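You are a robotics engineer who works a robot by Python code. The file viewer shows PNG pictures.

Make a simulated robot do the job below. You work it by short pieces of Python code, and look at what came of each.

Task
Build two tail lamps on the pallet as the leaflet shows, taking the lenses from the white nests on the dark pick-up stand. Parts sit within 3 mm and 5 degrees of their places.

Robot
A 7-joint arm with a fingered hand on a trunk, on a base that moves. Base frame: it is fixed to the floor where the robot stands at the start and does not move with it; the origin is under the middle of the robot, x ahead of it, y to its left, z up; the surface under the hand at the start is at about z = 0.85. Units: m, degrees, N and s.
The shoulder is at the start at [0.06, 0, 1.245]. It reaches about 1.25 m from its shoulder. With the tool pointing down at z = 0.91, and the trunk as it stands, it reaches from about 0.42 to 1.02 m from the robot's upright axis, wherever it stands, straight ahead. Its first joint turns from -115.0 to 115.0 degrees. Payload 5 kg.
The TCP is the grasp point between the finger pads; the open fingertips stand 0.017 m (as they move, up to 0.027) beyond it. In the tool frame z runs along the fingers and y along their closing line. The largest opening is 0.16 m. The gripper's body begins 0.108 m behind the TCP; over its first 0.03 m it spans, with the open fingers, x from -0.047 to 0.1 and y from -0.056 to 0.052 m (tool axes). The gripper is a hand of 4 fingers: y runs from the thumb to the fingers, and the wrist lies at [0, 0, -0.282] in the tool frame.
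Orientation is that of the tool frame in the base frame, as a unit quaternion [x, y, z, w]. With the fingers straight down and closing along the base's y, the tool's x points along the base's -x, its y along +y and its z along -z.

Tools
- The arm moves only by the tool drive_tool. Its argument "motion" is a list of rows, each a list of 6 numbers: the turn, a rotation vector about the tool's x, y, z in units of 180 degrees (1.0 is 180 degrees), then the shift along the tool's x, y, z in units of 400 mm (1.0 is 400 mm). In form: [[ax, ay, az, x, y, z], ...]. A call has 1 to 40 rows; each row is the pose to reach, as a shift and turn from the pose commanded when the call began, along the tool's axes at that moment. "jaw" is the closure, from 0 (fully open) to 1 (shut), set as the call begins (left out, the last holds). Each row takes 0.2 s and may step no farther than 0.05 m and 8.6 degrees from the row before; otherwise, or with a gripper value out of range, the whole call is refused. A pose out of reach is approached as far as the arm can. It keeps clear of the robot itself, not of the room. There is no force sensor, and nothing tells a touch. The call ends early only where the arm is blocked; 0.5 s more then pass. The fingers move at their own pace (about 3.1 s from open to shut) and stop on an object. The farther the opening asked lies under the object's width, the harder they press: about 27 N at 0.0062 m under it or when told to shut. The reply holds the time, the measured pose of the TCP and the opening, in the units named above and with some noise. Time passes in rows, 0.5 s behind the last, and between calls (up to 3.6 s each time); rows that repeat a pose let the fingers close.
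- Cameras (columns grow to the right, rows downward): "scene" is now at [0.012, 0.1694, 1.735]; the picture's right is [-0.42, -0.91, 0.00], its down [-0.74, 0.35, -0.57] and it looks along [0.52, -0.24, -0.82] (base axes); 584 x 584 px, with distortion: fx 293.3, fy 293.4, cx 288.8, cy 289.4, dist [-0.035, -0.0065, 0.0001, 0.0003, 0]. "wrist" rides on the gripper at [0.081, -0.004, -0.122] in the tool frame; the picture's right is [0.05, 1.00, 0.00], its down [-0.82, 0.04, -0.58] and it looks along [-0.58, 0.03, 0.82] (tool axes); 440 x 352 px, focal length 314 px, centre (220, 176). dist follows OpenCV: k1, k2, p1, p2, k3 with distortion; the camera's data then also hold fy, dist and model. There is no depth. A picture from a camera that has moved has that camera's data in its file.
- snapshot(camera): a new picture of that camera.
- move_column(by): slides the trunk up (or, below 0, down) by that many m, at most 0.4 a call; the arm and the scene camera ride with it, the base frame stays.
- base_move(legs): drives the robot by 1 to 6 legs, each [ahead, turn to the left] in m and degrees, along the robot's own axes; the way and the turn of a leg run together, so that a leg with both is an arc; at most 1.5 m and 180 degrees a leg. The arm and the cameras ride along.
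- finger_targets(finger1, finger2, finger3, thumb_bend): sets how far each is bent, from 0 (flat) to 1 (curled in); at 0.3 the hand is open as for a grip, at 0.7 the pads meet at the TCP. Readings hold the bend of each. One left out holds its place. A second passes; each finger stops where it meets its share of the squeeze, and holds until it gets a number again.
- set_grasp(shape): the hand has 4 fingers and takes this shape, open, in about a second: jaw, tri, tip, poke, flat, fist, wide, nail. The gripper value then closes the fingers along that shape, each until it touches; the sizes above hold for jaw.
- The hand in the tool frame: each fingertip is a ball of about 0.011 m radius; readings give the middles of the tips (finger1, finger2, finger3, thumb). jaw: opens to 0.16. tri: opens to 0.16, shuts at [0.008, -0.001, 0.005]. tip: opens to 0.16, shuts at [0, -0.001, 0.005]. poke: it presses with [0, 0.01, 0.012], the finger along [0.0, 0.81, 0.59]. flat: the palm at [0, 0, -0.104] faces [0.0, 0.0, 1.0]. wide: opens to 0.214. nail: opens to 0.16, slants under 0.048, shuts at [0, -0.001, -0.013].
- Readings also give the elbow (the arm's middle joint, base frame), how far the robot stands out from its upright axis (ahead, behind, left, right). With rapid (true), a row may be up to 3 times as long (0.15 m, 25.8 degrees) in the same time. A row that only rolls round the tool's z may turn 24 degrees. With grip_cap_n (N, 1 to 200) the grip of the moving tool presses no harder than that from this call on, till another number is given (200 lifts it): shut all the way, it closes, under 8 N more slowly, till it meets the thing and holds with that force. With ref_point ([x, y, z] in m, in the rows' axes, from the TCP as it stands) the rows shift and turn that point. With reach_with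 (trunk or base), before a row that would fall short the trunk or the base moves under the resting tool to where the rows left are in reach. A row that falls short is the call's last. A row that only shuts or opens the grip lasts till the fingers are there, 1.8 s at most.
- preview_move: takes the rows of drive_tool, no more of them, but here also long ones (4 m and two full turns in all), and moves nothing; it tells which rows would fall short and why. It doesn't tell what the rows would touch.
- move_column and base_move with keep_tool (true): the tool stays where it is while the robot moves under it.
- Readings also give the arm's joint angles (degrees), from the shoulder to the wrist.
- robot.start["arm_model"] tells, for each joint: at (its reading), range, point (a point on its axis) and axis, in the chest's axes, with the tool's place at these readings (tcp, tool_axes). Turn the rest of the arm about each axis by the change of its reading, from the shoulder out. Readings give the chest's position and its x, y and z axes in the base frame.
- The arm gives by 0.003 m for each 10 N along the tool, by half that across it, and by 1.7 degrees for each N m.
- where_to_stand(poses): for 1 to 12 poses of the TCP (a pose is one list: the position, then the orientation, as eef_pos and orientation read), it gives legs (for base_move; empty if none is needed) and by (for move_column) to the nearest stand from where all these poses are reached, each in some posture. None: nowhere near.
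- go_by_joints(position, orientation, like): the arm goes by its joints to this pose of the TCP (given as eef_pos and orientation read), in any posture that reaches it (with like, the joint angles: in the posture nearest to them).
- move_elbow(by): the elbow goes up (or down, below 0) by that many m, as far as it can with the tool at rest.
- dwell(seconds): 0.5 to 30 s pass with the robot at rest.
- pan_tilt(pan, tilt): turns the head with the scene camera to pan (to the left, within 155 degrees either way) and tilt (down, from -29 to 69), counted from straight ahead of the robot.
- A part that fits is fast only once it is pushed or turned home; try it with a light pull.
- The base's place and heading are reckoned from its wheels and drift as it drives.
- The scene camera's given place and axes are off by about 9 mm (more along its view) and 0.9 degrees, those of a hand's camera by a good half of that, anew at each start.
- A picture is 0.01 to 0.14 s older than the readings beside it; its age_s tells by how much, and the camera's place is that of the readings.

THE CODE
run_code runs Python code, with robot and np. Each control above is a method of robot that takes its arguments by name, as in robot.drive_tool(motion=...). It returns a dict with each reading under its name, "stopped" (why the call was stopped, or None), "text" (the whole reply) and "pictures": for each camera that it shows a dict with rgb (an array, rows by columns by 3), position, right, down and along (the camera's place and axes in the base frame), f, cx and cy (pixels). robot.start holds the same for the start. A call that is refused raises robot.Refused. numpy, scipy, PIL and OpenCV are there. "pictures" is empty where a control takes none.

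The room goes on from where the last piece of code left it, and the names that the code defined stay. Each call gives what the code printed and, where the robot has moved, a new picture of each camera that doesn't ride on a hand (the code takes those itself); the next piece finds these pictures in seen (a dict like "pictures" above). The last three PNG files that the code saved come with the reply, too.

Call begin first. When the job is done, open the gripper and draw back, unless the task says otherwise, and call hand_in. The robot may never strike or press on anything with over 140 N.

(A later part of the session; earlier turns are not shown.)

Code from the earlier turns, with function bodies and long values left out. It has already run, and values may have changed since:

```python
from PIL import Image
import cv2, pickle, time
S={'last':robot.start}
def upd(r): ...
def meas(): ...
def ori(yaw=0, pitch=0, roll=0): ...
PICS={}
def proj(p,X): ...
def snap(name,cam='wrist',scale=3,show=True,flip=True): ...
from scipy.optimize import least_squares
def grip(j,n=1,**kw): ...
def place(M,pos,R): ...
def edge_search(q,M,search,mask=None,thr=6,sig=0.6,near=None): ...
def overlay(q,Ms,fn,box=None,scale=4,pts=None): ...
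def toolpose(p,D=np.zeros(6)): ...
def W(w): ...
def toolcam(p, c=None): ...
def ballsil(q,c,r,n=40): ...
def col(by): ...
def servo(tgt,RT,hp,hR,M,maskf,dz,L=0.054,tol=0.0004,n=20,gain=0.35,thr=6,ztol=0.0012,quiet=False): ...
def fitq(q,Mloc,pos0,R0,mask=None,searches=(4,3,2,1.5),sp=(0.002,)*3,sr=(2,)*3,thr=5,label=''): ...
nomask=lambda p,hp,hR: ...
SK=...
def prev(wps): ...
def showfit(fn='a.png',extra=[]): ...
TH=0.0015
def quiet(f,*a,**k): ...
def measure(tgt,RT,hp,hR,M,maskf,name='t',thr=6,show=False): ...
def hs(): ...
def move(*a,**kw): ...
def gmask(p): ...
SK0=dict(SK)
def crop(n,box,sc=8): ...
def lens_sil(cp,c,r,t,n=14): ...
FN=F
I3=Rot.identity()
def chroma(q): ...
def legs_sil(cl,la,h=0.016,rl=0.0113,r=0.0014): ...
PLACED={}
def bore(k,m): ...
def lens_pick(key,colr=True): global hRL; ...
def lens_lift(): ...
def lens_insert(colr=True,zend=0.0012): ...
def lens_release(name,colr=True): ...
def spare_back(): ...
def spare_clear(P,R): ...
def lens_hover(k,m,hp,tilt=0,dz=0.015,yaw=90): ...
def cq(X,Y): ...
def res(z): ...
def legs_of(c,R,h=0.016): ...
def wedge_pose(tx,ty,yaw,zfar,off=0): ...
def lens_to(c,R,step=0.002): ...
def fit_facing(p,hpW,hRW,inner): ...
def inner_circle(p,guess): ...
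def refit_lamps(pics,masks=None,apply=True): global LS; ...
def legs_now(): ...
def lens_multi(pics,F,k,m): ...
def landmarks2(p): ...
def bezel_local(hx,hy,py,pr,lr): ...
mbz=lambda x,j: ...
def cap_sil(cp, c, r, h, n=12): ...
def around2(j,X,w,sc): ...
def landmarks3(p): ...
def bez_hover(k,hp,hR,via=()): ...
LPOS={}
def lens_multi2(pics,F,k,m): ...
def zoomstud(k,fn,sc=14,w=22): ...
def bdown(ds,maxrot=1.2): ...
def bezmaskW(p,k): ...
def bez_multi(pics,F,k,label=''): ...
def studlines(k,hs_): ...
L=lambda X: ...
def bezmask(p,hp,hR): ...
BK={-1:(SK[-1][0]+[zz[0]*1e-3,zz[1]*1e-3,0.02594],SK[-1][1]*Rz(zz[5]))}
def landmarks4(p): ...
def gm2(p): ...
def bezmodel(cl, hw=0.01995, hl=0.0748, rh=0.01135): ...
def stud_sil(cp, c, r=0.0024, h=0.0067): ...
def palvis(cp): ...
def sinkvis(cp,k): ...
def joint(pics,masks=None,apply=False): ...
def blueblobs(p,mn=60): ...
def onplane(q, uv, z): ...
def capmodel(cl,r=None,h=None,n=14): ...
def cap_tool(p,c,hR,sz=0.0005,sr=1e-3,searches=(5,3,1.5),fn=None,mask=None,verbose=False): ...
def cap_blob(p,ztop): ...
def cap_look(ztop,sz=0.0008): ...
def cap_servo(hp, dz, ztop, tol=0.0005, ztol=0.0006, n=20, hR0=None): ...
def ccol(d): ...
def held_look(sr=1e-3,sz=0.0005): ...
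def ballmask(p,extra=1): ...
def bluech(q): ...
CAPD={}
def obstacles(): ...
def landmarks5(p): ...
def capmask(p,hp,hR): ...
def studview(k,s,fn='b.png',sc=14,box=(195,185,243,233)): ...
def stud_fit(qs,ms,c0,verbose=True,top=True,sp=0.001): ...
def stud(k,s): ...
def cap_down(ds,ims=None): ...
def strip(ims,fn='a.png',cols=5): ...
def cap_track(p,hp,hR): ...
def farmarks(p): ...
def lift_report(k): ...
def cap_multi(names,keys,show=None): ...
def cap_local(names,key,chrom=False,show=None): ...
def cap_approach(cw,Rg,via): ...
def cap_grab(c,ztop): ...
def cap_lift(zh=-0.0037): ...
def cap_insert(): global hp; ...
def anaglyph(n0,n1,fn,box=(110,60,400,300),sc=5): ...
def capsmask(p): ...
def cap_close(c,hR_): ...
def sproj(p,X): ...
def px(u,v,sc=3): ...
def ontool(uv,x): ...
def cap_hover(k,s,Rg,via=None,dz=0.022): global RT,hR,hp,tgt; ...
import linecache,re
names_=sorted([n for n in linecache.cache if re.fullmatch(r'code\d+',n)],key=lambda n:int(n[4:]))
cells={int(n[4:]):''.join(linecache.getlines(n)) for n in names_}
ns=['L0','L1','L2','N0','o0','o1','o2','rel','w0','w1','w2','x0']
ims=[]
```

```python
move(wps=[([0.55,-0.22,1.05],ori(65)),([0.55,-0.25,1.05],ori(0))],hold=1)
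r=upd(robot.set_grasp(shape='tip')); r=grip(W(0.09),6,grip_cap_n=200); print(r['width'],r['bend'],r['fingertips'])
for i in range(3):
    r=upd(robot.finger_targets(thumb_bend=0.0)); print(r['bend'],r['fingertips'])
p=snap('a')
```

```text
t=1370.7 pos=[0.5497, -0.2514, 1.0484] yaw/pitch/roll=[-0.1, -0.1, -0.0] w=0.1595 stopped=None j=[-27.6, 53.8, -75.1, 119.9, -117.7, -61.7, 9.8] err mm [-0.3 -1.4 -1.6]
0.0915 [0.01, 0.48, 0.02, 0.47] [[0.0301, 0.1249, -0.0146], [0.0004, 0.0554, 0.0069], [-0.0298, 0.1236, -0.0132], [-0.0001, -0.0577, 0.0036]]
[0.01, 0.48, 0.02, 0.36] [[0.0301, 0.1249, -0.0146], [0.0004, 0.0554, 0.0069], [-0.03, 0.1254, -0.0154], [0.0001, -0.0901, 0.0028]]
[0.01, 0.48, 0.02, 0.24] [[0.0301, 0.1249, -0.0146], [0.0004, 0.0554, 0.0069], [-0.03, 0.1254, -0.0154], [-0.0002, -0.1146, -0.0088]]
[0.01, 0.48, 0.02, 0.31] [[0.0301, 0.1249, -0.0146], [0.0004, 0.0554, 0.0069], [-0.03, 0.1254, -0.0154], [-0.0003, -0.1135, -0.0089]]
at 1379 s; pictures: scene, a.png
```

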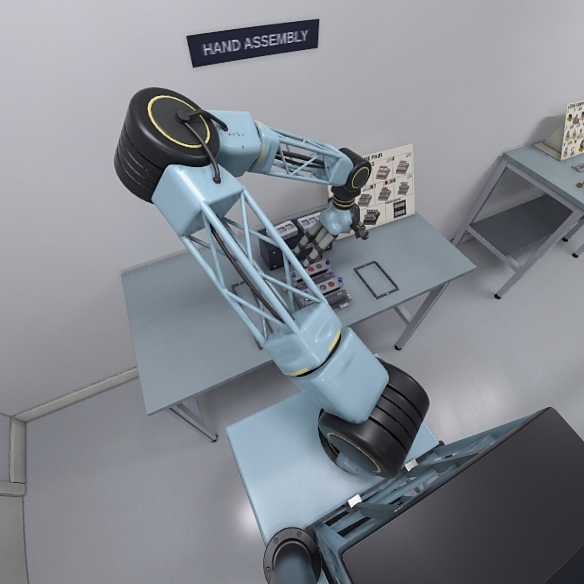

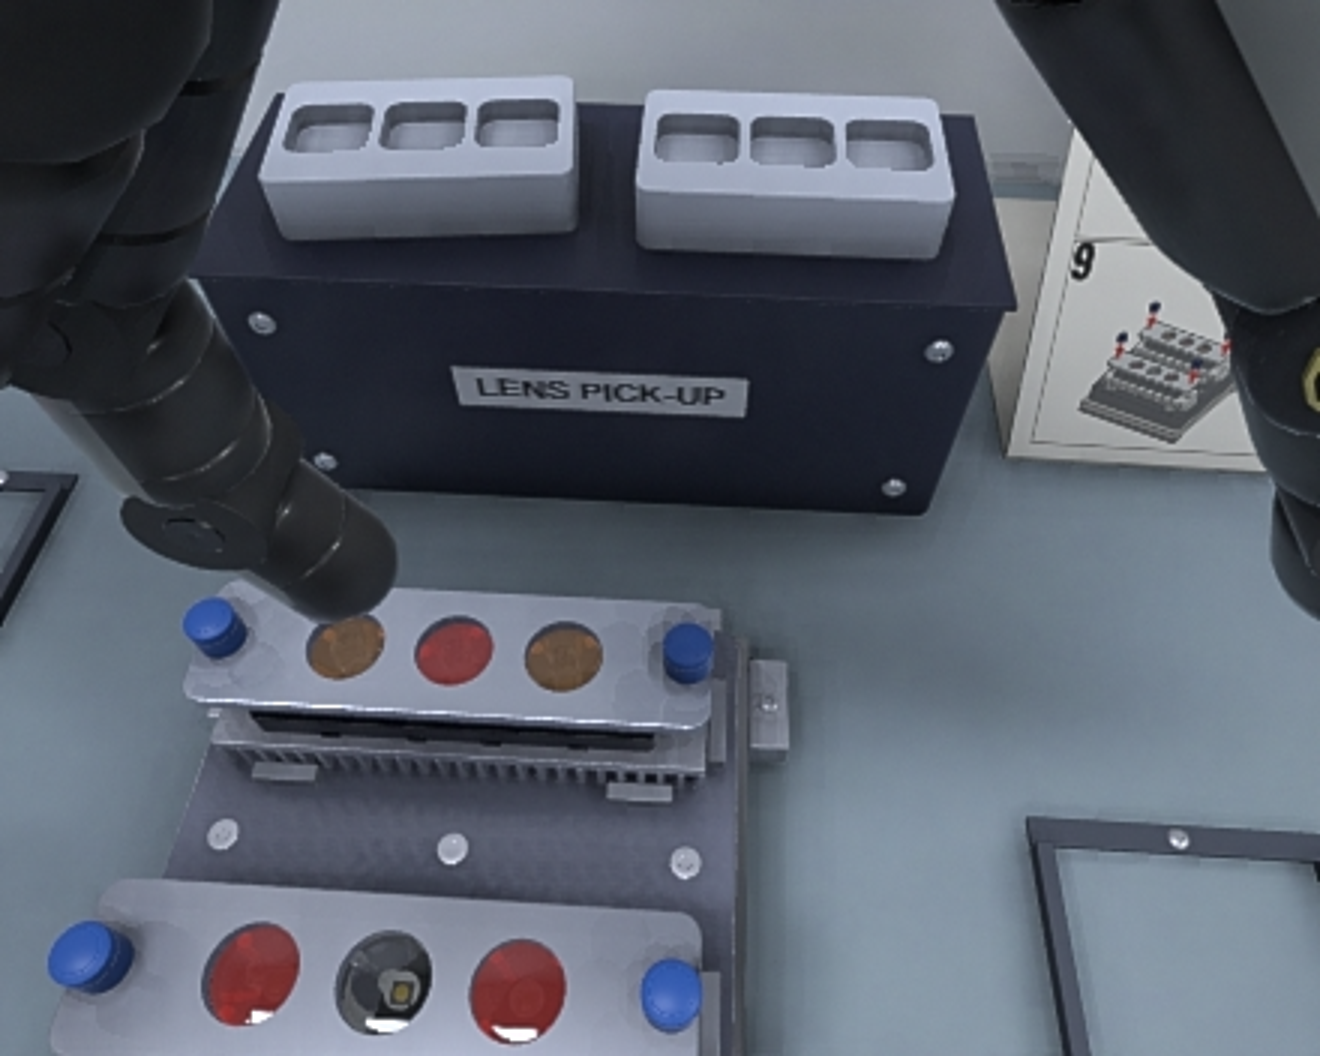

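```python
r=upd(robot.finger_targets(finger2=0.40)); r=upd(robot.dwell(seconds=0.5)); print(r['bend'],r['fingertips']); p=snap('a',show=False)
ft=np.array(r['fingertips'][1]); qt=toolcam(p)
Image.fromarray(overlay(qt,[ballsil(qt,ft,0.011,32)],None,box=(0,110,140,230),scale=10)).save('a.png')
```

```text
[0.01, 0.4, 0.02, 0.31] [[0.0301, 0.1249, -0.0146], [-0.0004, 0.0701, 0.006], [-0.03, 0.1254, -0.0154], [-0.0003, -0.1135, -0.0089]]
at 1380 s; pictures: scene, a.png
```

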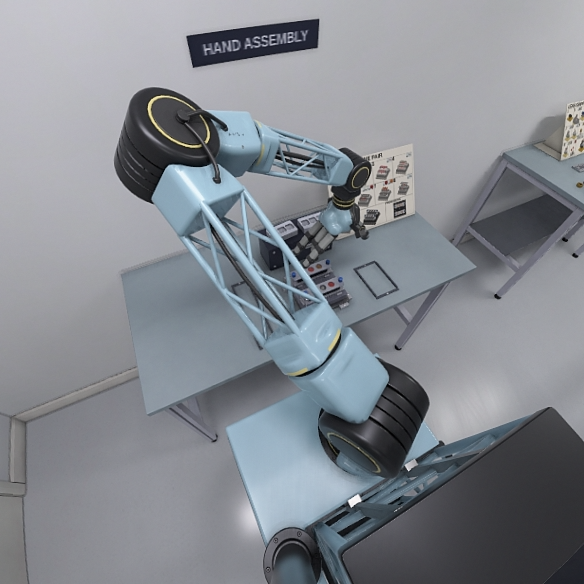

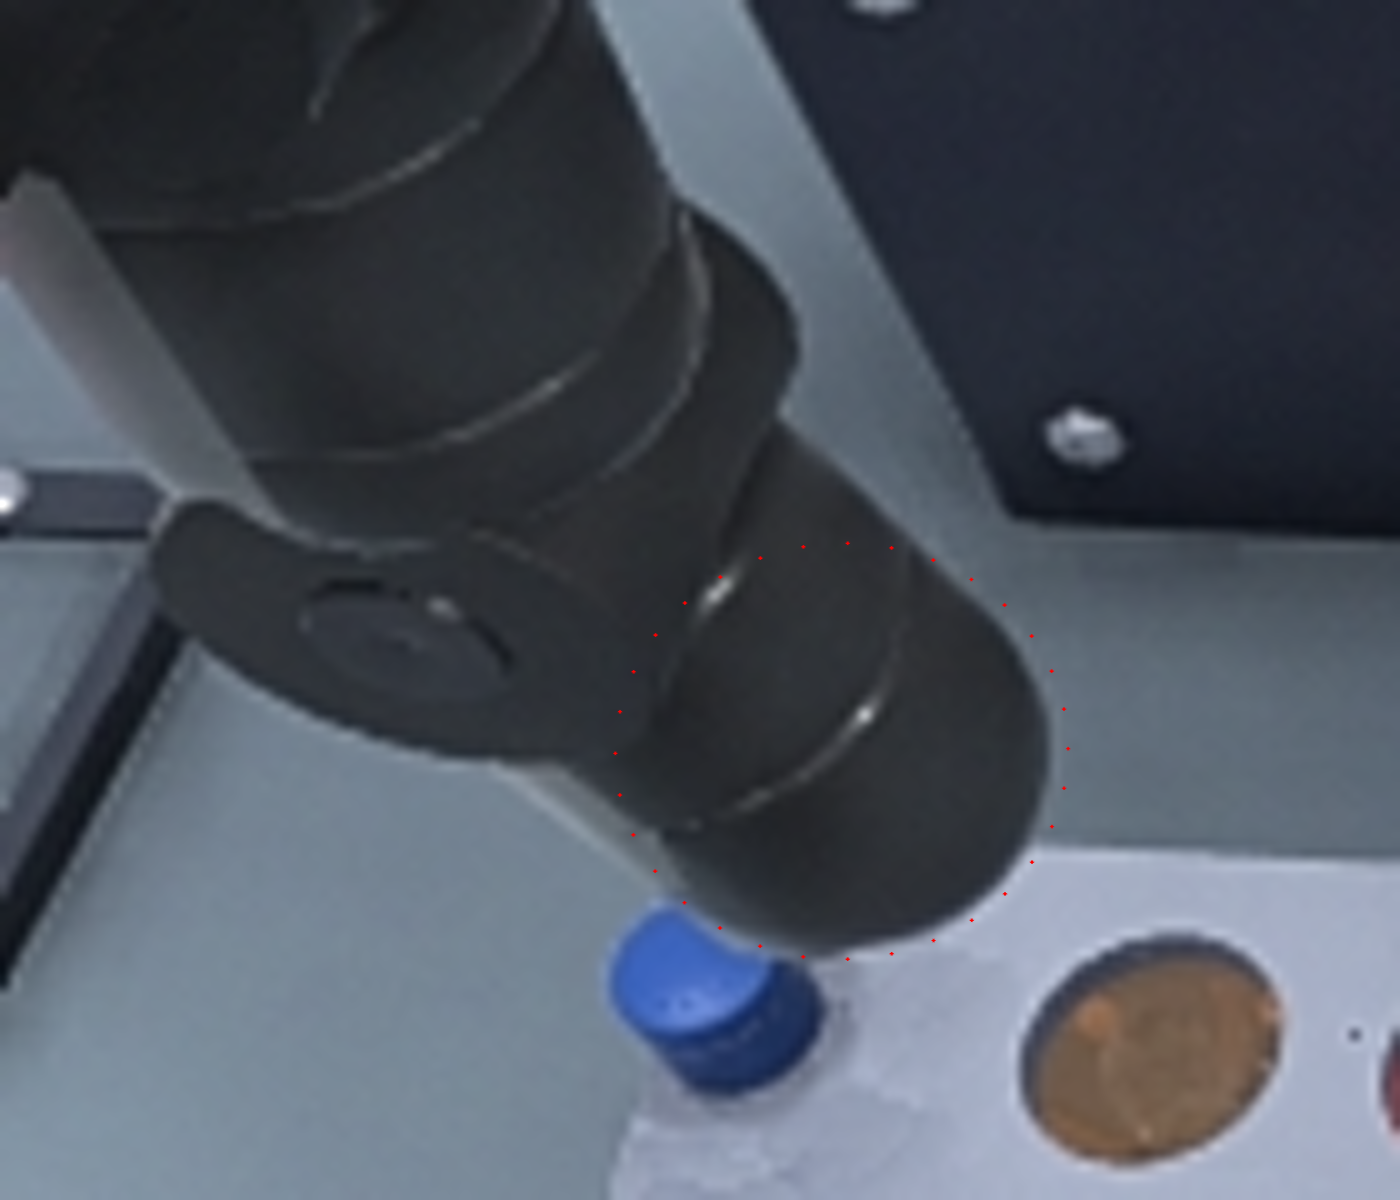

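```python
f=lambda X,Y: np.array([440-X/10,352-(110+Y/10)])
for nm,uv in(('knuckle centre',(405,643)),('lip',(150,560)),('lip low',(300,700)),('lip low2',(480,760))): print(nm,[ontool(f(*uv),x).tolist() for x in(0.012,0.014)])
FT=np.array([-0.0002,0.0708,0.006])
def lens_spot(k,m): return BK[k][0]+BK[k][1].apply([0,m*0.032,0])
for k_ in(1,-1):
    for m_ in(1,0,-1):
        P=lens_spot(k_,m_)+[0,0,0.006]-ori(0).apply(FT); print(k_,m_,np.round(P,3),prev([(P+[0,0,.04],ori(0)),(P-[0,0,.006],ori(0))])[:22])
```

```text
knuckle centre [[0.012, 0.0764, -0.0208], [0.014, 0.0742, -0.0238]]
lip [[0.012, 0.0848, -0.0263], [0.014, 0.0824, -0.0291]]
lip low [[0.012, 0.0836, -0.0159], [0.014, 0.0812, -0.019]]
lip low2 [[0.012, 0.0773, -0.0114], [0.014, 0.0751, -0.0146]]
1 1 [ 0.586 -0.229  0.95 ] every row is in reach

1 0 [ 0.586 -0.261  0.95 ] every row is in reach

1 -1 [ 0.586 -0.293  0.95 ] every row is in reach

-1 1 [ 0.498 -0.228  0.95 ] every row is in reach

-1 0 [ 0.498 -0.26   0.95 ] every row is in reach

-1 -1 [ 0.498 -0.292  0.95 ] every row is in reach
at 1380 s; pictures: scene
```

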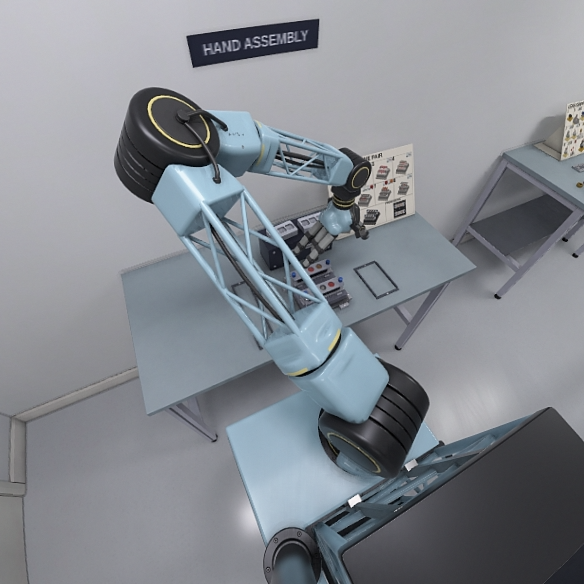

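```python
def lens_press(k,m,lagmax=0.006):
    R0=ori(0); hR_=R0.inv(); t_=lens_spot(k,m)+[0,-0.0003,0]; P=t_-R0.apply(FT); S['track']=None; S['col']=0; p0=S['cmd'][0]
    z=max(p0[2],P[2]+0.035); move(wps=[(np.r_[p0[:2],z+.0005],R0),(np.r_[P[:2],z],R0),(P+[0,0,0.028],R0)],step=0.02,hold=1,verbose=False)
    ok,e,a=quiet(servo,t_,I3,FT,hR_,landmarks5,nomask,0.024,L=0.0,tol=0.0012,quiet=True)
    ok,e,a=quiet(servo,t_,I3,FT,hR_,landmarks5,nomask,0.015,L=0.0,tol=0.0004,quiet=True,gain=0.3,n=25)
    if not ok: raise RuntimeError('not centred')
    PICS['before']=S['p']; S['Fb']=S['F']; z0=e[2]; log=[]; ims=[crop('t',(30,130,150,240),4)]
    for d in [-0.003]*3+[-0.0015]*9:
        r=ccol(d); e,a,F=measure(t_,I3,FT,hR_,landmarks5,nomask); lag=e[2]-(z0+S['col'])
        print(' col',round(S['col']*1e3,1),'e',np.round(e*1e3,2),'lag',round(lag*1e3,1),'rot',np.round(np.degrees(a[:2]),1),r['fingertips'][1],round(F['rms'],2),F['n'])
        if lag>lagmax or e[2]<0.001 or (lag>0.003 and e[2]>0.008): break
    ims.append(crop('t',(30,130,150,240),4))
    ccol(0.008); ccol(0.008); col(-S['col']); S['col']=0
    e,a,F=measure(t_,I3,FT,hR_,landmarks5,nomask); ims.append(crop('t',(30,130,150,240),4)); PICS['after']=S['p']
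    return ims
ims=lens_press(1,0); strip(ims); showfit('b.png')
```

```text
col -3.0 e [ 0.24 -0.19 12.13] lag -0.4 rot [-0.1  0.3] [-0.0004, 0.0701, 0.006] 0.15 243
 col -6.0 e [0.17 0.03 9.65] lag 0.1 rot [-0.2  0.3] [-0.0004, 0.0701, 0.006] 0.16 239
 col -9.0 e [0.37 0.05 6.6 ] lag 0.1 rot [-0.1  0.3] [-0.0004, 0.0701, 0.006] 0.16 229
 col -10.5 e [0.33 0.05 5.78] lag 0.7 rot [-0.   0.3] [0.0001, 0.0711, 0.0058] 0.16 225
 col -12.0 e [ 0.27 -0.12  5.88] lag 2.3 rot [0.4 0.3] [0.0001, 0.0711, 0.0058] 0.16 227
 col -13.5 e [ 0.23 -0.16  5.46] lag 3.4 rot [0.5 0.2] [0.0001, 0.0711, 0.0058] 0.16 225
 col -15.0 e [ 0.22 -0.08  6.19] lag 5.6 rot [1.1 0.1] [0.0, 0.0712, 0.0061] 0.16 230
 col -16.5 e [0.19 0.09 5.14] lag 6.1 rot [1.3 0.2] [0.0003, 0.0702, 0.0061] 0.17 226
at 1393 s; pictures: scene, a.png, b.png
```

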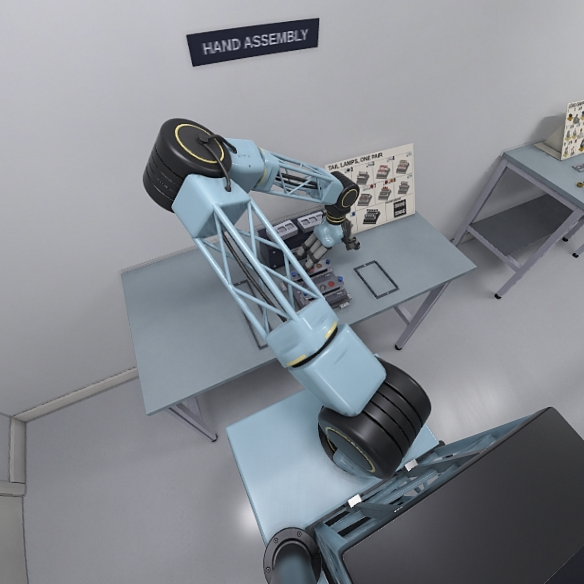

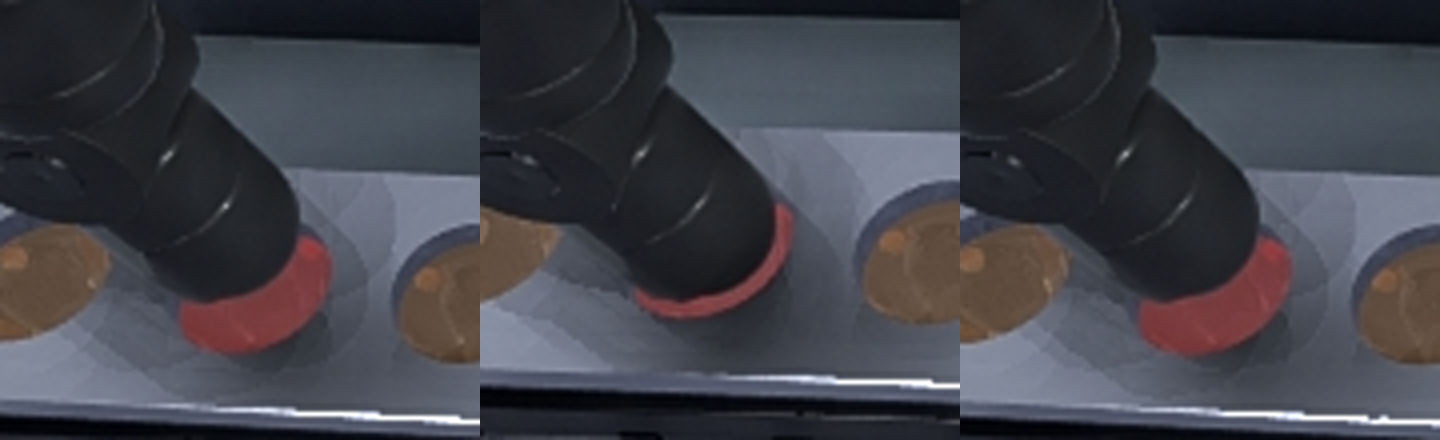

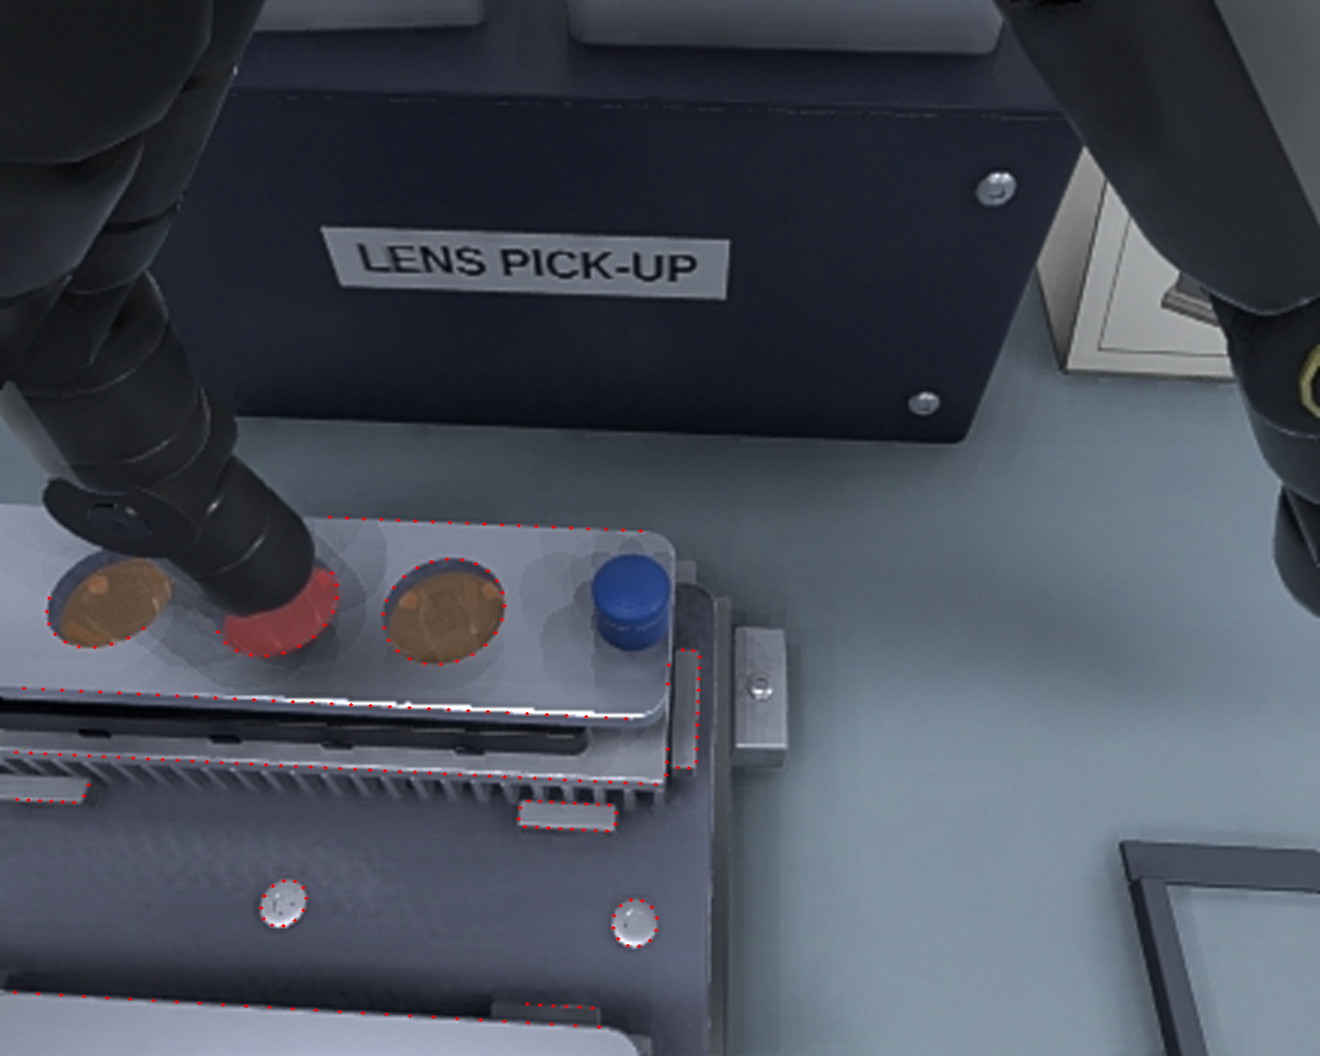

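```python
import io,contextlib
allims=[]
for k_,m_ in((1,1),(1,-1),(-1,-1),(-1,0),(-1,1)):
    buf=io.StringIO()
    try:
        with contextlib.redirect_stdout(buf): ims=lens_press(k_,m_,0.0055)
    except Exception as ex:
        print(buf.getvalue()); raise
    L_=buf.getvalue().strip().split('\n'); print(k_,m_,PLACED[k_,m_]); print('\n'.join(l[:75] for l in L_[2:]))
    allims+=[cv2.resize(i,None,fx=.75,fy=.75,interpolation=cv2.INTER_AREA) for i in ims]
strip([allims[3*j+i] for i in range(3) for j in range(5)],cols=5)
```

```text
1 1 amber
 col -9.0 e [-0.27 -0.68  6.31] lag 0.4 rot [-0.2  0.3] [0.0005, 0.0707, 0.
 col -10.5 e [-0.2  -0.94  5.77] lag 1.4 rot [-0.   0.3] [0.0005, 0.0707, 0
 col -12.0 e [-0.16 -0.56  4.1 ] lag 1.2 rot [0.1 0.3] [0.0007, 0.0708, 0.0
 col -13.5 e [-0.25 -0.46  6.29] lag 4.9 rot [0.8 0.2] [-0.0003, 0.0697, 0.
 col -15.0 e [-0.25 -0.91  5.66] lag 5.8 rot [0.8 0.3] [-0.0005, 0.0715, 0.
1 -1 amber
 col -9.0 e [ 0.07 -0.79  6.09] lag 0.9 rot [-0.2  0.2] [0.0001, 0.0708, 0.
 col -10.5 e [ 0.07 -0.65  5.18] lag 1.5 rot [-0.   0.2] [0.0006, 0.0711, 0
 col -12.0 e [ 0.01 -0.43  5.9 ] lag 3.7 rot [0.7 0.1] [0.0001, 0.0701, 0.0
 col -13.5 e [-0.01 -0.48  6.61] lag 6.0 rot [0.8 0.1] [-0.0002, 0.0695, 0.
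-1 -1 red
 col -9.0 e [0.13 0.41 6.18] lag 0.3 rot [0.1 0. ] [0.0003, 0.0711, 0.0056]
 col -10.5 e [0.16 0.62 5.5 ] lag 1.1 rot [ 0.3 -0. ] [-0.0004, 0.0707, 0.0
 col -12.0 e [-0.09  0.8   7.22] lag 4.3 rot [1.  0.1] [-0.0001, 0.0691, 0.
 col -13.5 e [-0.18  1.03  6.07] lag 4.7 rot [1. 0.] [-0.0002, 0.0701, 0.00
 col -15.0 e [-0.26  1.02  4.36] lag 4.4 rot [ 1.4 -0.1] [-0.0001, 0.0703, 
 col -16.5 e [-0.15  0.27  7.07] lag 8.7 rot [2.  0.1] [0.0, 0.0714, 0.0074
-1 0 clear
 col -9.0 e [0.54 0.39 5.83] lag -0.0 rot [0. 0.] [-0.0002, 0.0716, 0.0054]
 col -10.5 e [0.58 0.65 5.73] lag 1.4 rot [ 0.3 -0. ] [-0.0002, 0.0716, 0.0
 col -12.0 e [0.6  0.55 5.96] lag 3.1 rot [ 0.6 -0.1] [-0.0002, 0.0716, 0.0
 col -13.5 e [0.57 0.52 5.8 ] lag 4.4 rot [ 0.9 -0.1] [-0.0002, 0.0716, 0.0
 col -15.0 e [0.55 0.37 5.58] lag 5.7 rot [ 1.2 -0.1] [-0.0002, 0.0716, 0.0

Traceback (most recent call last):
  File "code256", line 6, in <module>
    with contextlib.redirect_stdout(buf): ims=lens_press(k_,m_,0.0055)
                                              ~~~~~~~~~~^^^^^^^^^^^^^^
  File "code255", line 6, in lens_press
    if not ok: raise RuntimeError('not centred')
               ^^^^^^^^^^^^^^^^^^^^^^^^^^^^^^^^^
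RuntimeError: not centred
at 1465 s; pictures: scene
```

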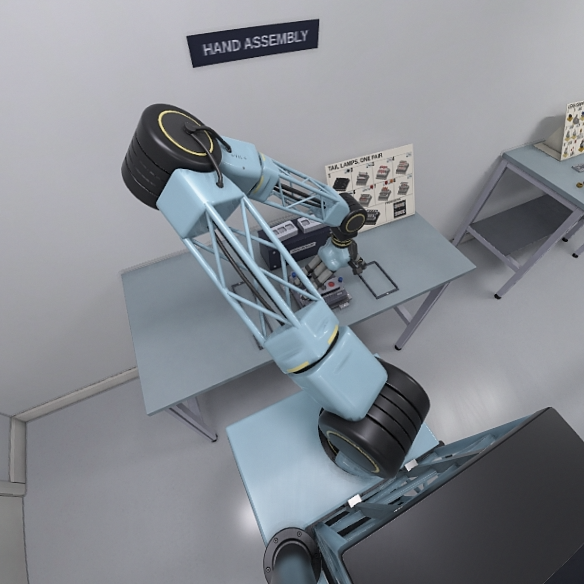

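```python
t_=lens_spot(-1,1)+[0,-0.0003,0]
e,a,F=measure(t_,I3,FT,ori(0).inv(),landmarks5,nomask); print(np.round(e*1e3,2),np.round(np.degrees(a),2),F['rms'],F['n'],S['last']['fingertips']); showfit('b.png')
strip([allims[3*j+i] for i in range(3) for j in range(4)],cols=4)
```

```text
[ 0.39 -0.14 15.12] [-0.42  0.09 -0.15] 0.19018780525711754 449 [[0.0301, 0.1249, -0.0146], [0.0005, 0.0706, 0.006], [-0.03, 0.1254, -0.0154], [-0.0003, -0.1135, -0.0089]]
at 1465 s; pictures: b.png, a.png
```

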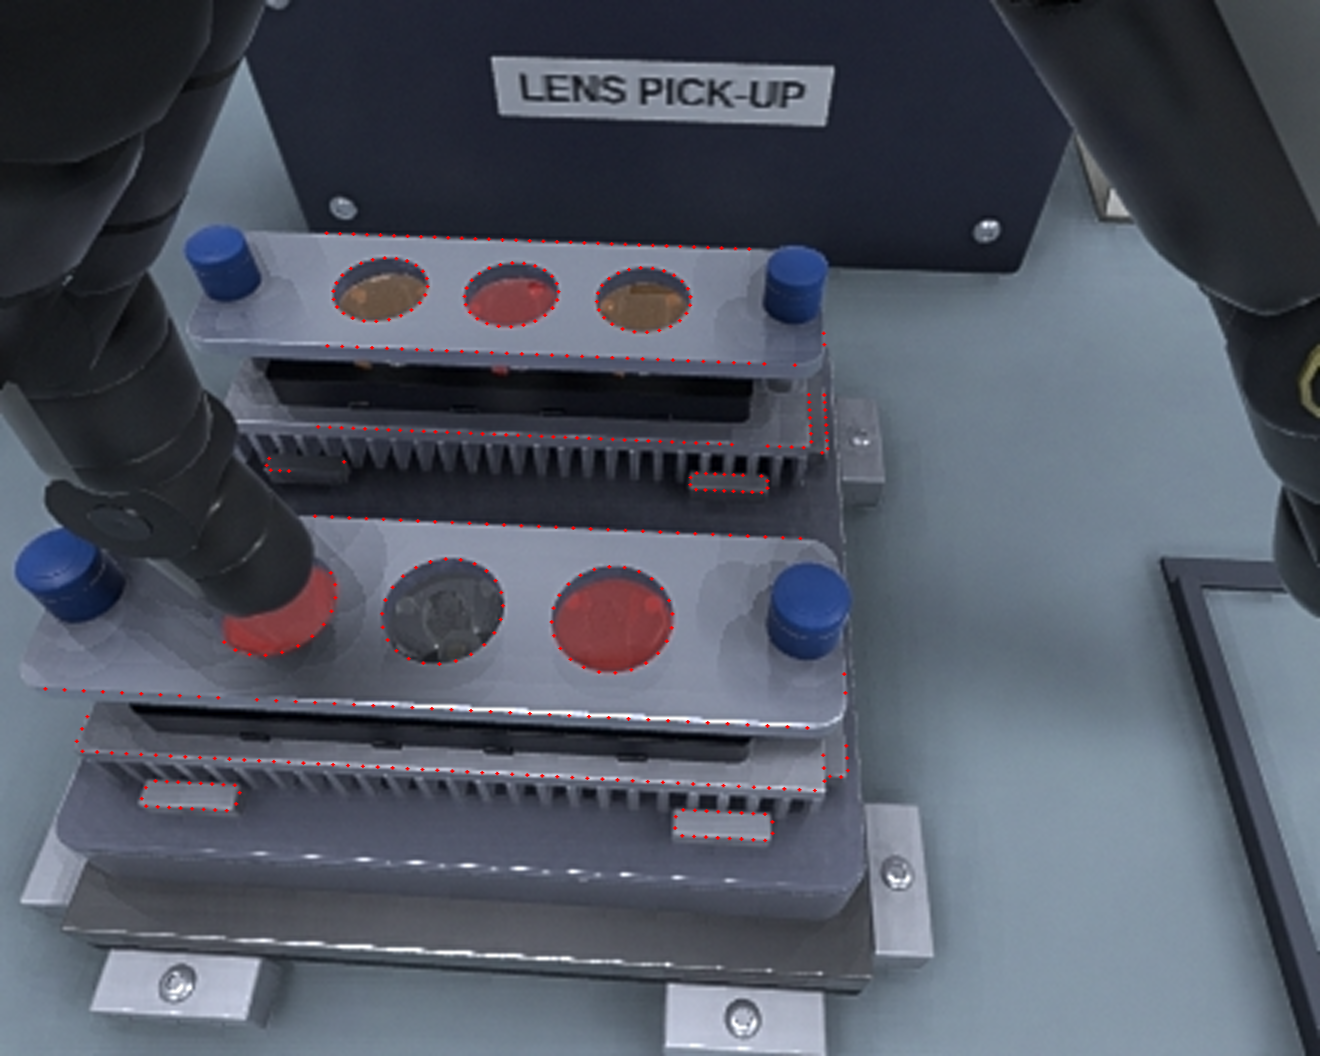

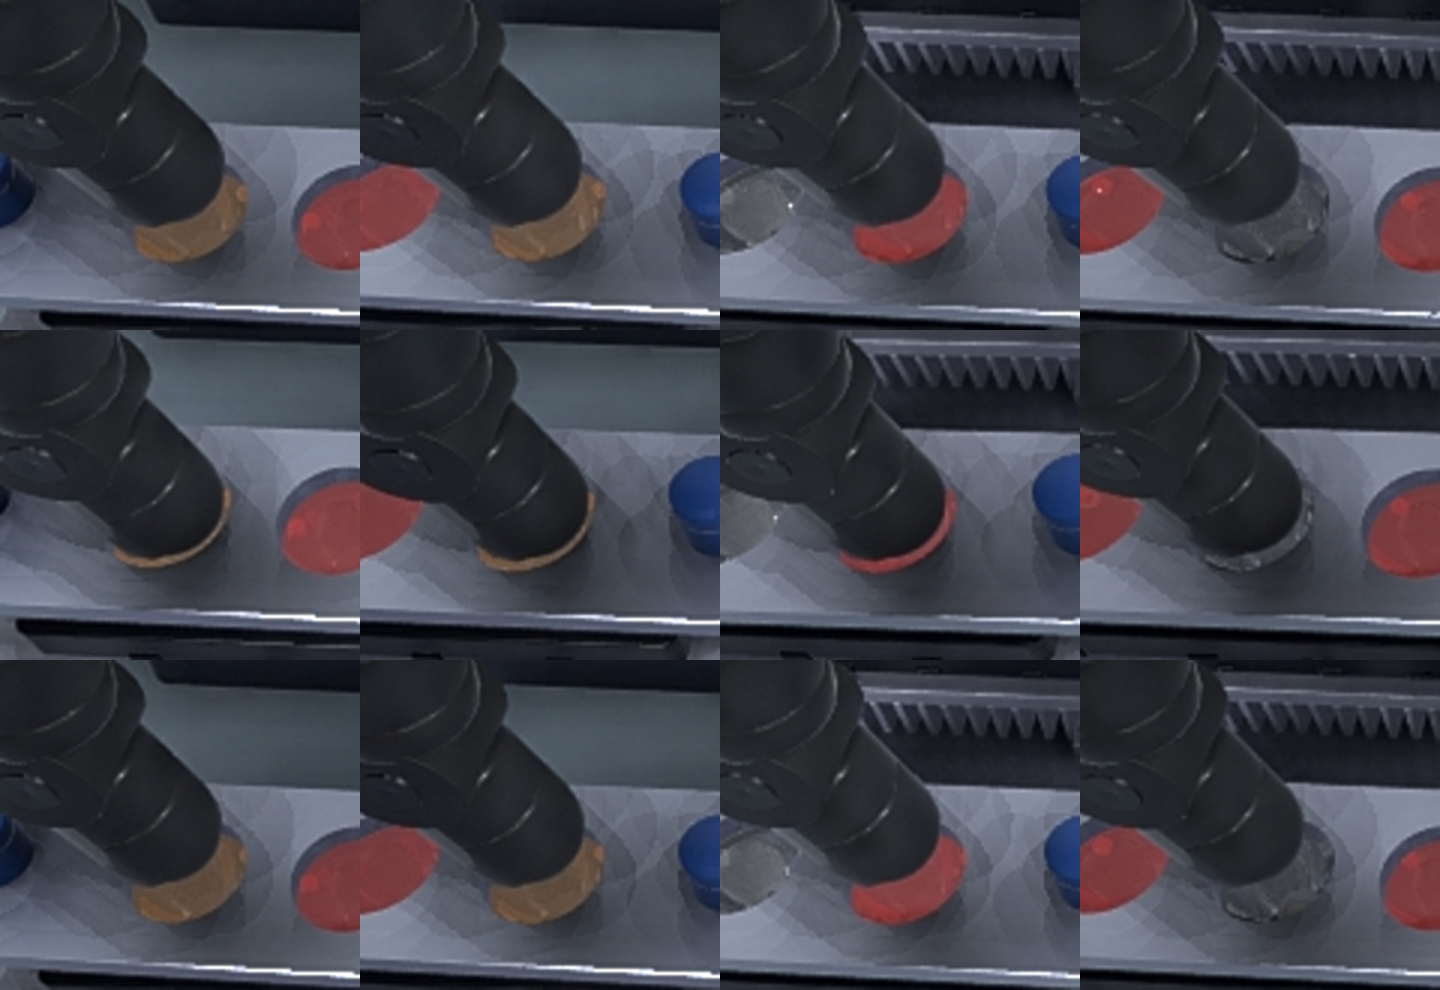

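```python
S['col']=0; z0=e[2]
for d in [-0.003]*3+[-0.0015]*4:
    r=ccol(d); e,a,F=measure(t_,I3,FT,ori(0).inv(),landmarks5,nomask); lag=e[2]-(z0+S['col']); print(round(S['col']*1e3,1),np.round(e*1e3,2),round(lag*1e3,1))
    if lag>0.0055 or (lag>0.003 and e[2]>0.008): break
ccol(0.008); ccol(0.008); col(-S['col']); S['col']=0
move(S['cmd'][0]+[0,0,0.03],step=0.01,verbose=False); move([0.53,-0.21,1.05],ori(0),step=0.02)
r=upd(robot.set_grasp(shape='jaw')); r=grip(0.0,3); print(r['width'])
views=[([0.52,-0.19,1.04],0,0),([0.53,-0.21,1.04],45,0),([0.54,-0.23,1.04],90,0),([0.54,-0.16,1.03],90,0),([0.54,-0.24,1.01],90,25),([0.54,-0.21,1.05],125,0)]
names=[]
for i,(P,y,pt) in enumerate(views):
    if 'every row' not in prev([(P,ori(y,pt))]): print('skip',i); continue
    move(P,ori(y,pt),step=0.03,hold=2,verbose=False); snap('G%d'%i,show=False); names.append('G%d'%i)
ps=[PICS[n] for n in names]
FJ4=joint(ps,[capsmask(p) for p in ps],apply=True)
for key in CAPD: cap_local(names,key)
print({k_:np.round(SK[k_][0],4) for k_ in SK},{k_:np.round(SK0[k_][0],4) for k_ in SK} if isinstance(SK0,dict) else '')
Image.fromarray(np.hstack([crop('G0',(80,140,360,352),3),crop('G2',(80,140,360,352),3)])).save('a.png')
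Image.fromarray(np.hstack([crop('G4',(80,140,360,352),3),crop('G5',(80,140,360,352),3)])).save('b.png')
```

```text
-3.0 [ 5.300e-01 -1.000e-02  1.252e+01] 0.4
-6.0 [0.58 0.1  9.28] 0.2
-9.0 [0.75 0.2  6.59] 0.5
-10.5 [0.74 0.21 5.92] 1.3
-12.0 [0.84 0.35 5.84] 2.7
-13.5 [0.89 0.06 6.52] 4.9
-15.0 [1.03 0.03 4.13] 4.0
t=1474.7 pos=[0.5324, -0.2107, 1.0505] yaw/pitch/roll=[-0.1, -0.1, -0.2] w=0.2249 stopped=None j=[-33.4, 52.1, -76.5, 124.6, -117.7, -59.8, 11.1] err mm [ 2.4 -0.7  0.5]
0.1589
1 sink [-0.    0.14  0.06] bezel-sink [ 0.36 -0.28 26.07] rot [ 0.02  0.08 -0.27] sinkyaw -0.13
-1 sink [-0.08 -0.15  0.07] bezel-sink [-0.36 -0.92 26.25] rot [ 0.05 -1.07 -0.25] sinkyaw -0.21
size [ 0.03 -0.08 -0.04] rms 0.147 2951
[[-0.4  0.6  1.4  1.7  0.6  0.3]
 [ 0.2 -1.2  0.7 -3.   1.2  0.1]
 [-0.3 -0.7 -0.6 -0.7  1.5 -2.1]
 [ 1.4 -1.2 -1.  -0.2  1.5  1. ]
 [-0.4  0.3  0.2 -0.6  3.4  0.4]
 [ 1.   0.1 -1.3 -1.9  0.7  1.3]]
cap (-1, 1) xy [0.03 0.35] foot 0.31 +- 0.14 r 6.85 h 11.16 rms 0.11 804
cap (-1, -1) xy [-0.05  0.36] foot 0.25 +- 0.15 r 6.86 h 11.34 rms 0.12 726
cap (1, -1) xy [-0.13  0.39] foot 0.43 +- 0.15 r 6.91 h 11.03 rms 0.09 701
cap (1, 1) xy [-0.19  0.14] foot 0.54 +- 0.14 r 6.81 h 11.1 rms 0.09 807
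{1: array([ 0.5858, -0.19  ,  0.9114]), -1: array([ 0.4984, -0.1891,  0.9114])} {1: array([ 0.5855, -0.1901,  0.9114]), -1: array([ 0.4977, -0.1897,  0.9114])}
at 1485 s; pictures: scene, a.png, b.png
```

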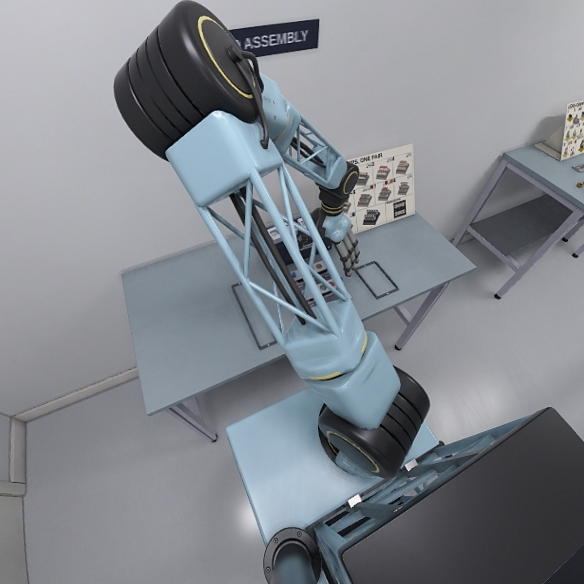

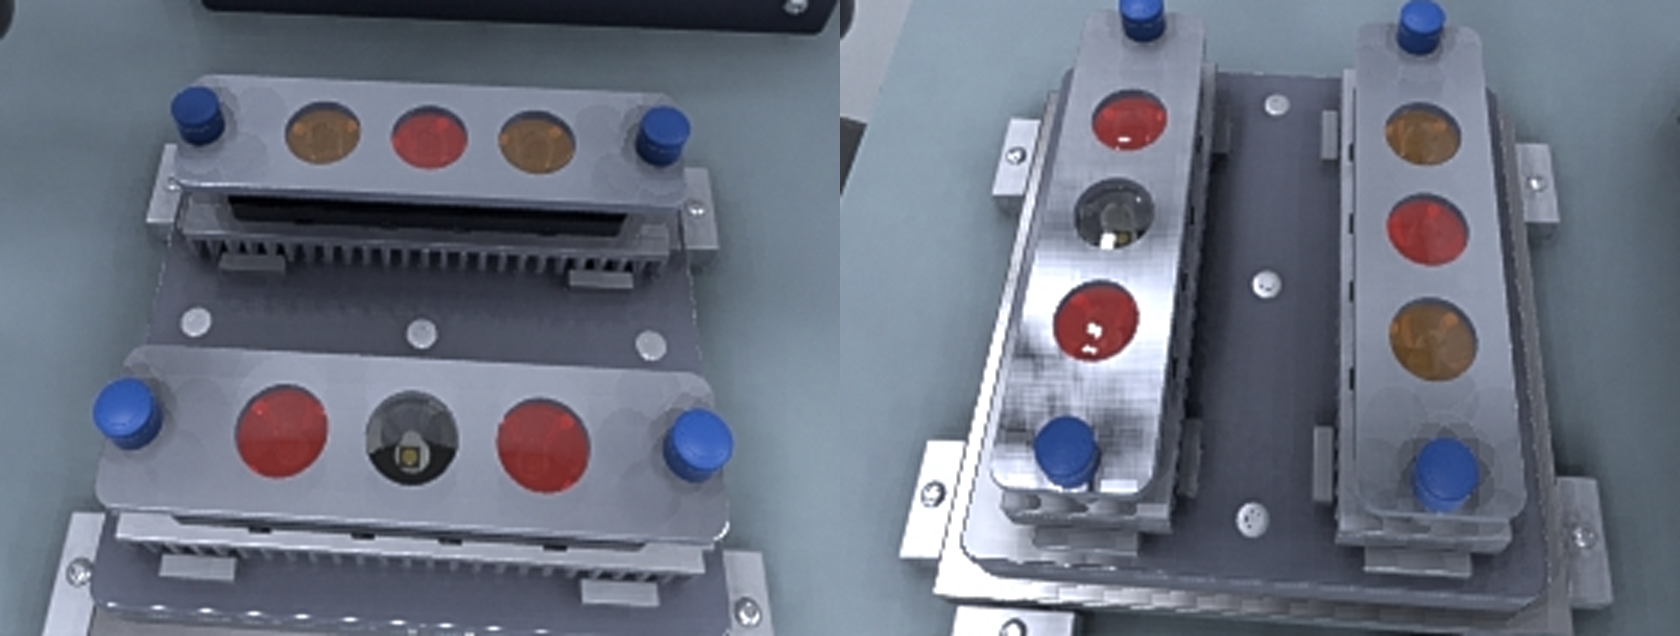

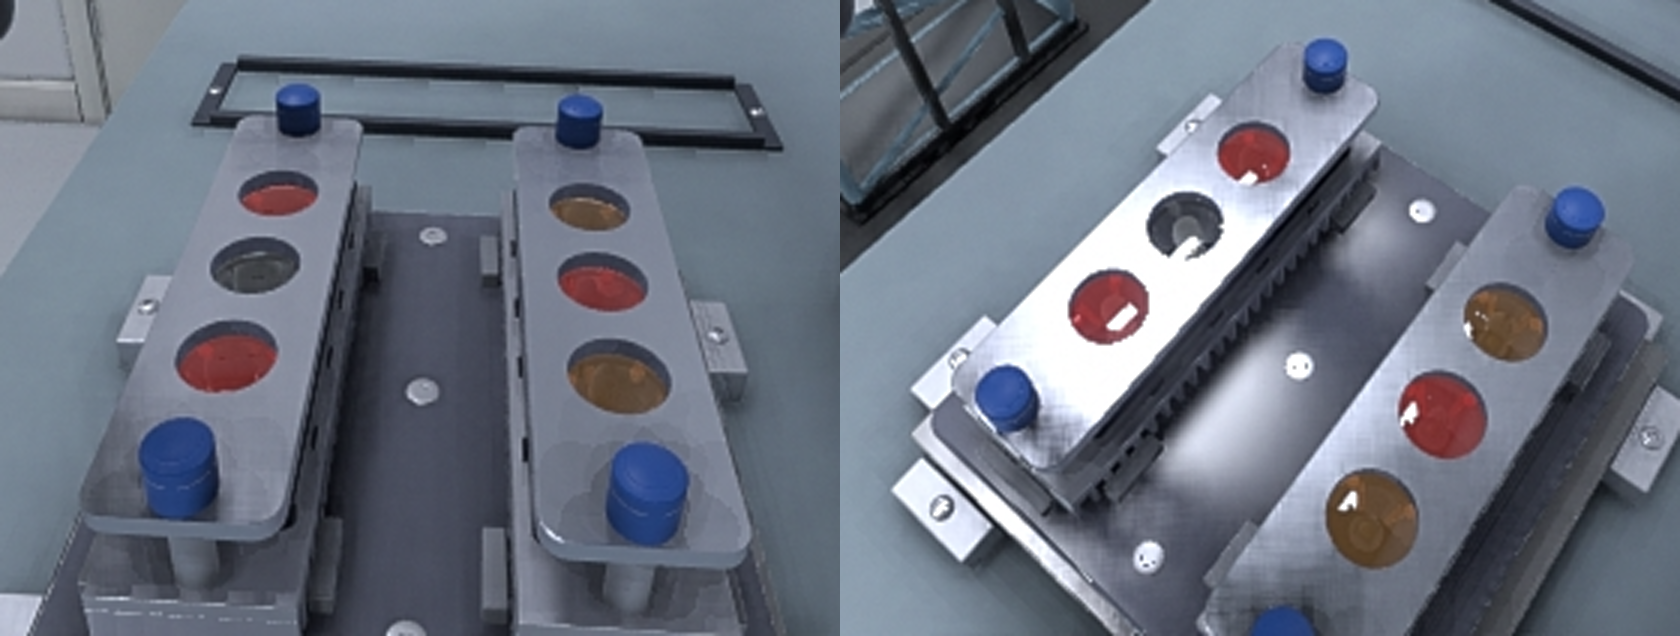

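```python
wps=[([0.54,-0.2,1.12],ori(90)),([0.55,0.0,1.16],ori(70)),([0.52,0.25,1.16],ori(60))]
t=prev(wps); print(t[:40])
if 'every row' in t: move(wps=wps,step=0.04,hold=2,jaw=0.0)
r=upd(robot.dwell(seconds=2)); print(r['width'],meas()[0])
p=snap('sc',cam='scene',show=False)
Image.fromarray(cv2.resize(p['rgb'][130:420,110:490],None,fx=4,fy=4,interpolation=cv2.INTER_CUBIC)).save('a.png')
```

```text
every row is in reach
fingertips at the 
t=1489.8 pos=[0.5187, 0.2495, 1.1608] yaw/pitch/roll=[59.8, 0.1, 0.1] w=0.1589 stopped=None j=[-91.3, 55.9, -93.7, 119.8, -121.7, -76.7, 4.4] err mm [-1.3 -0.5  0.8]
0.1589 [0.5187 0.2495 1.1609]
at 1492 s; pictures: scene, a.png
```

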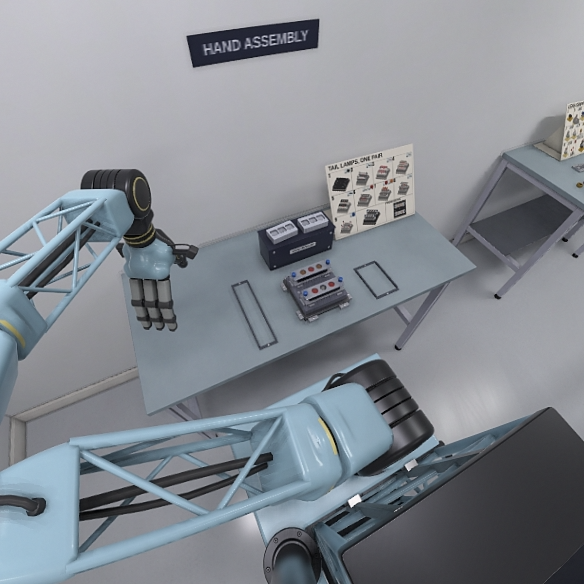

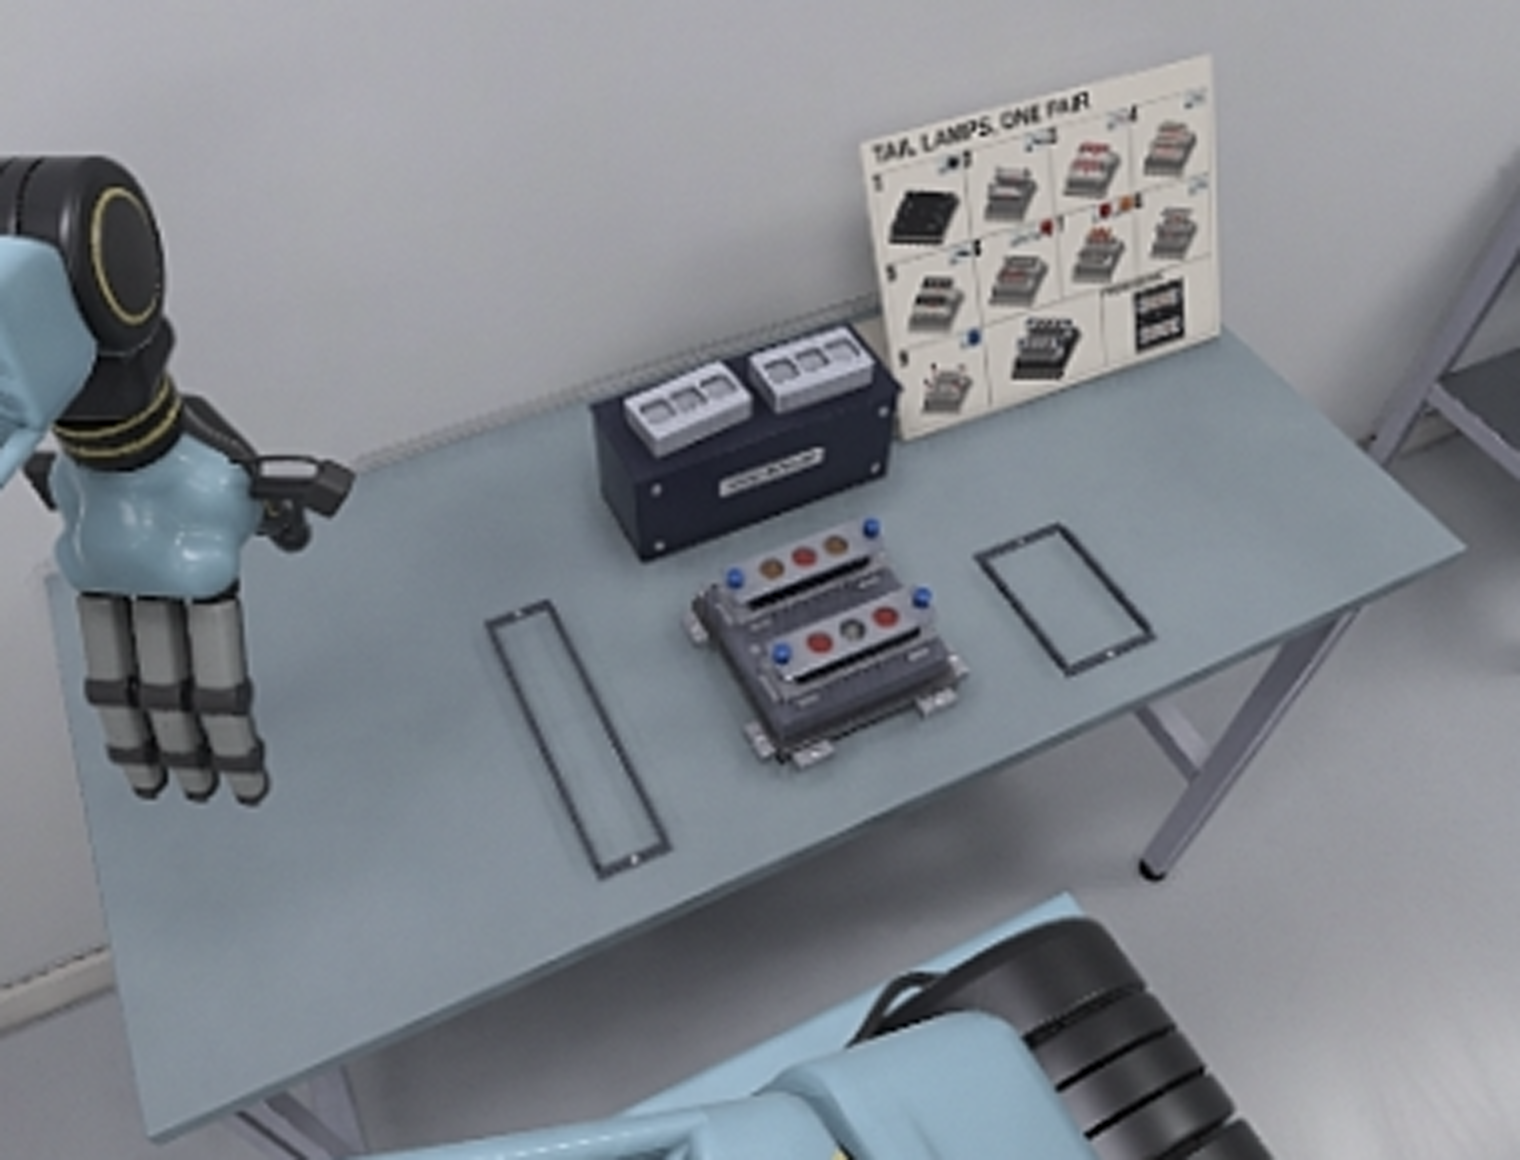

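Request:
hand_in()

```text
Handed in.
```

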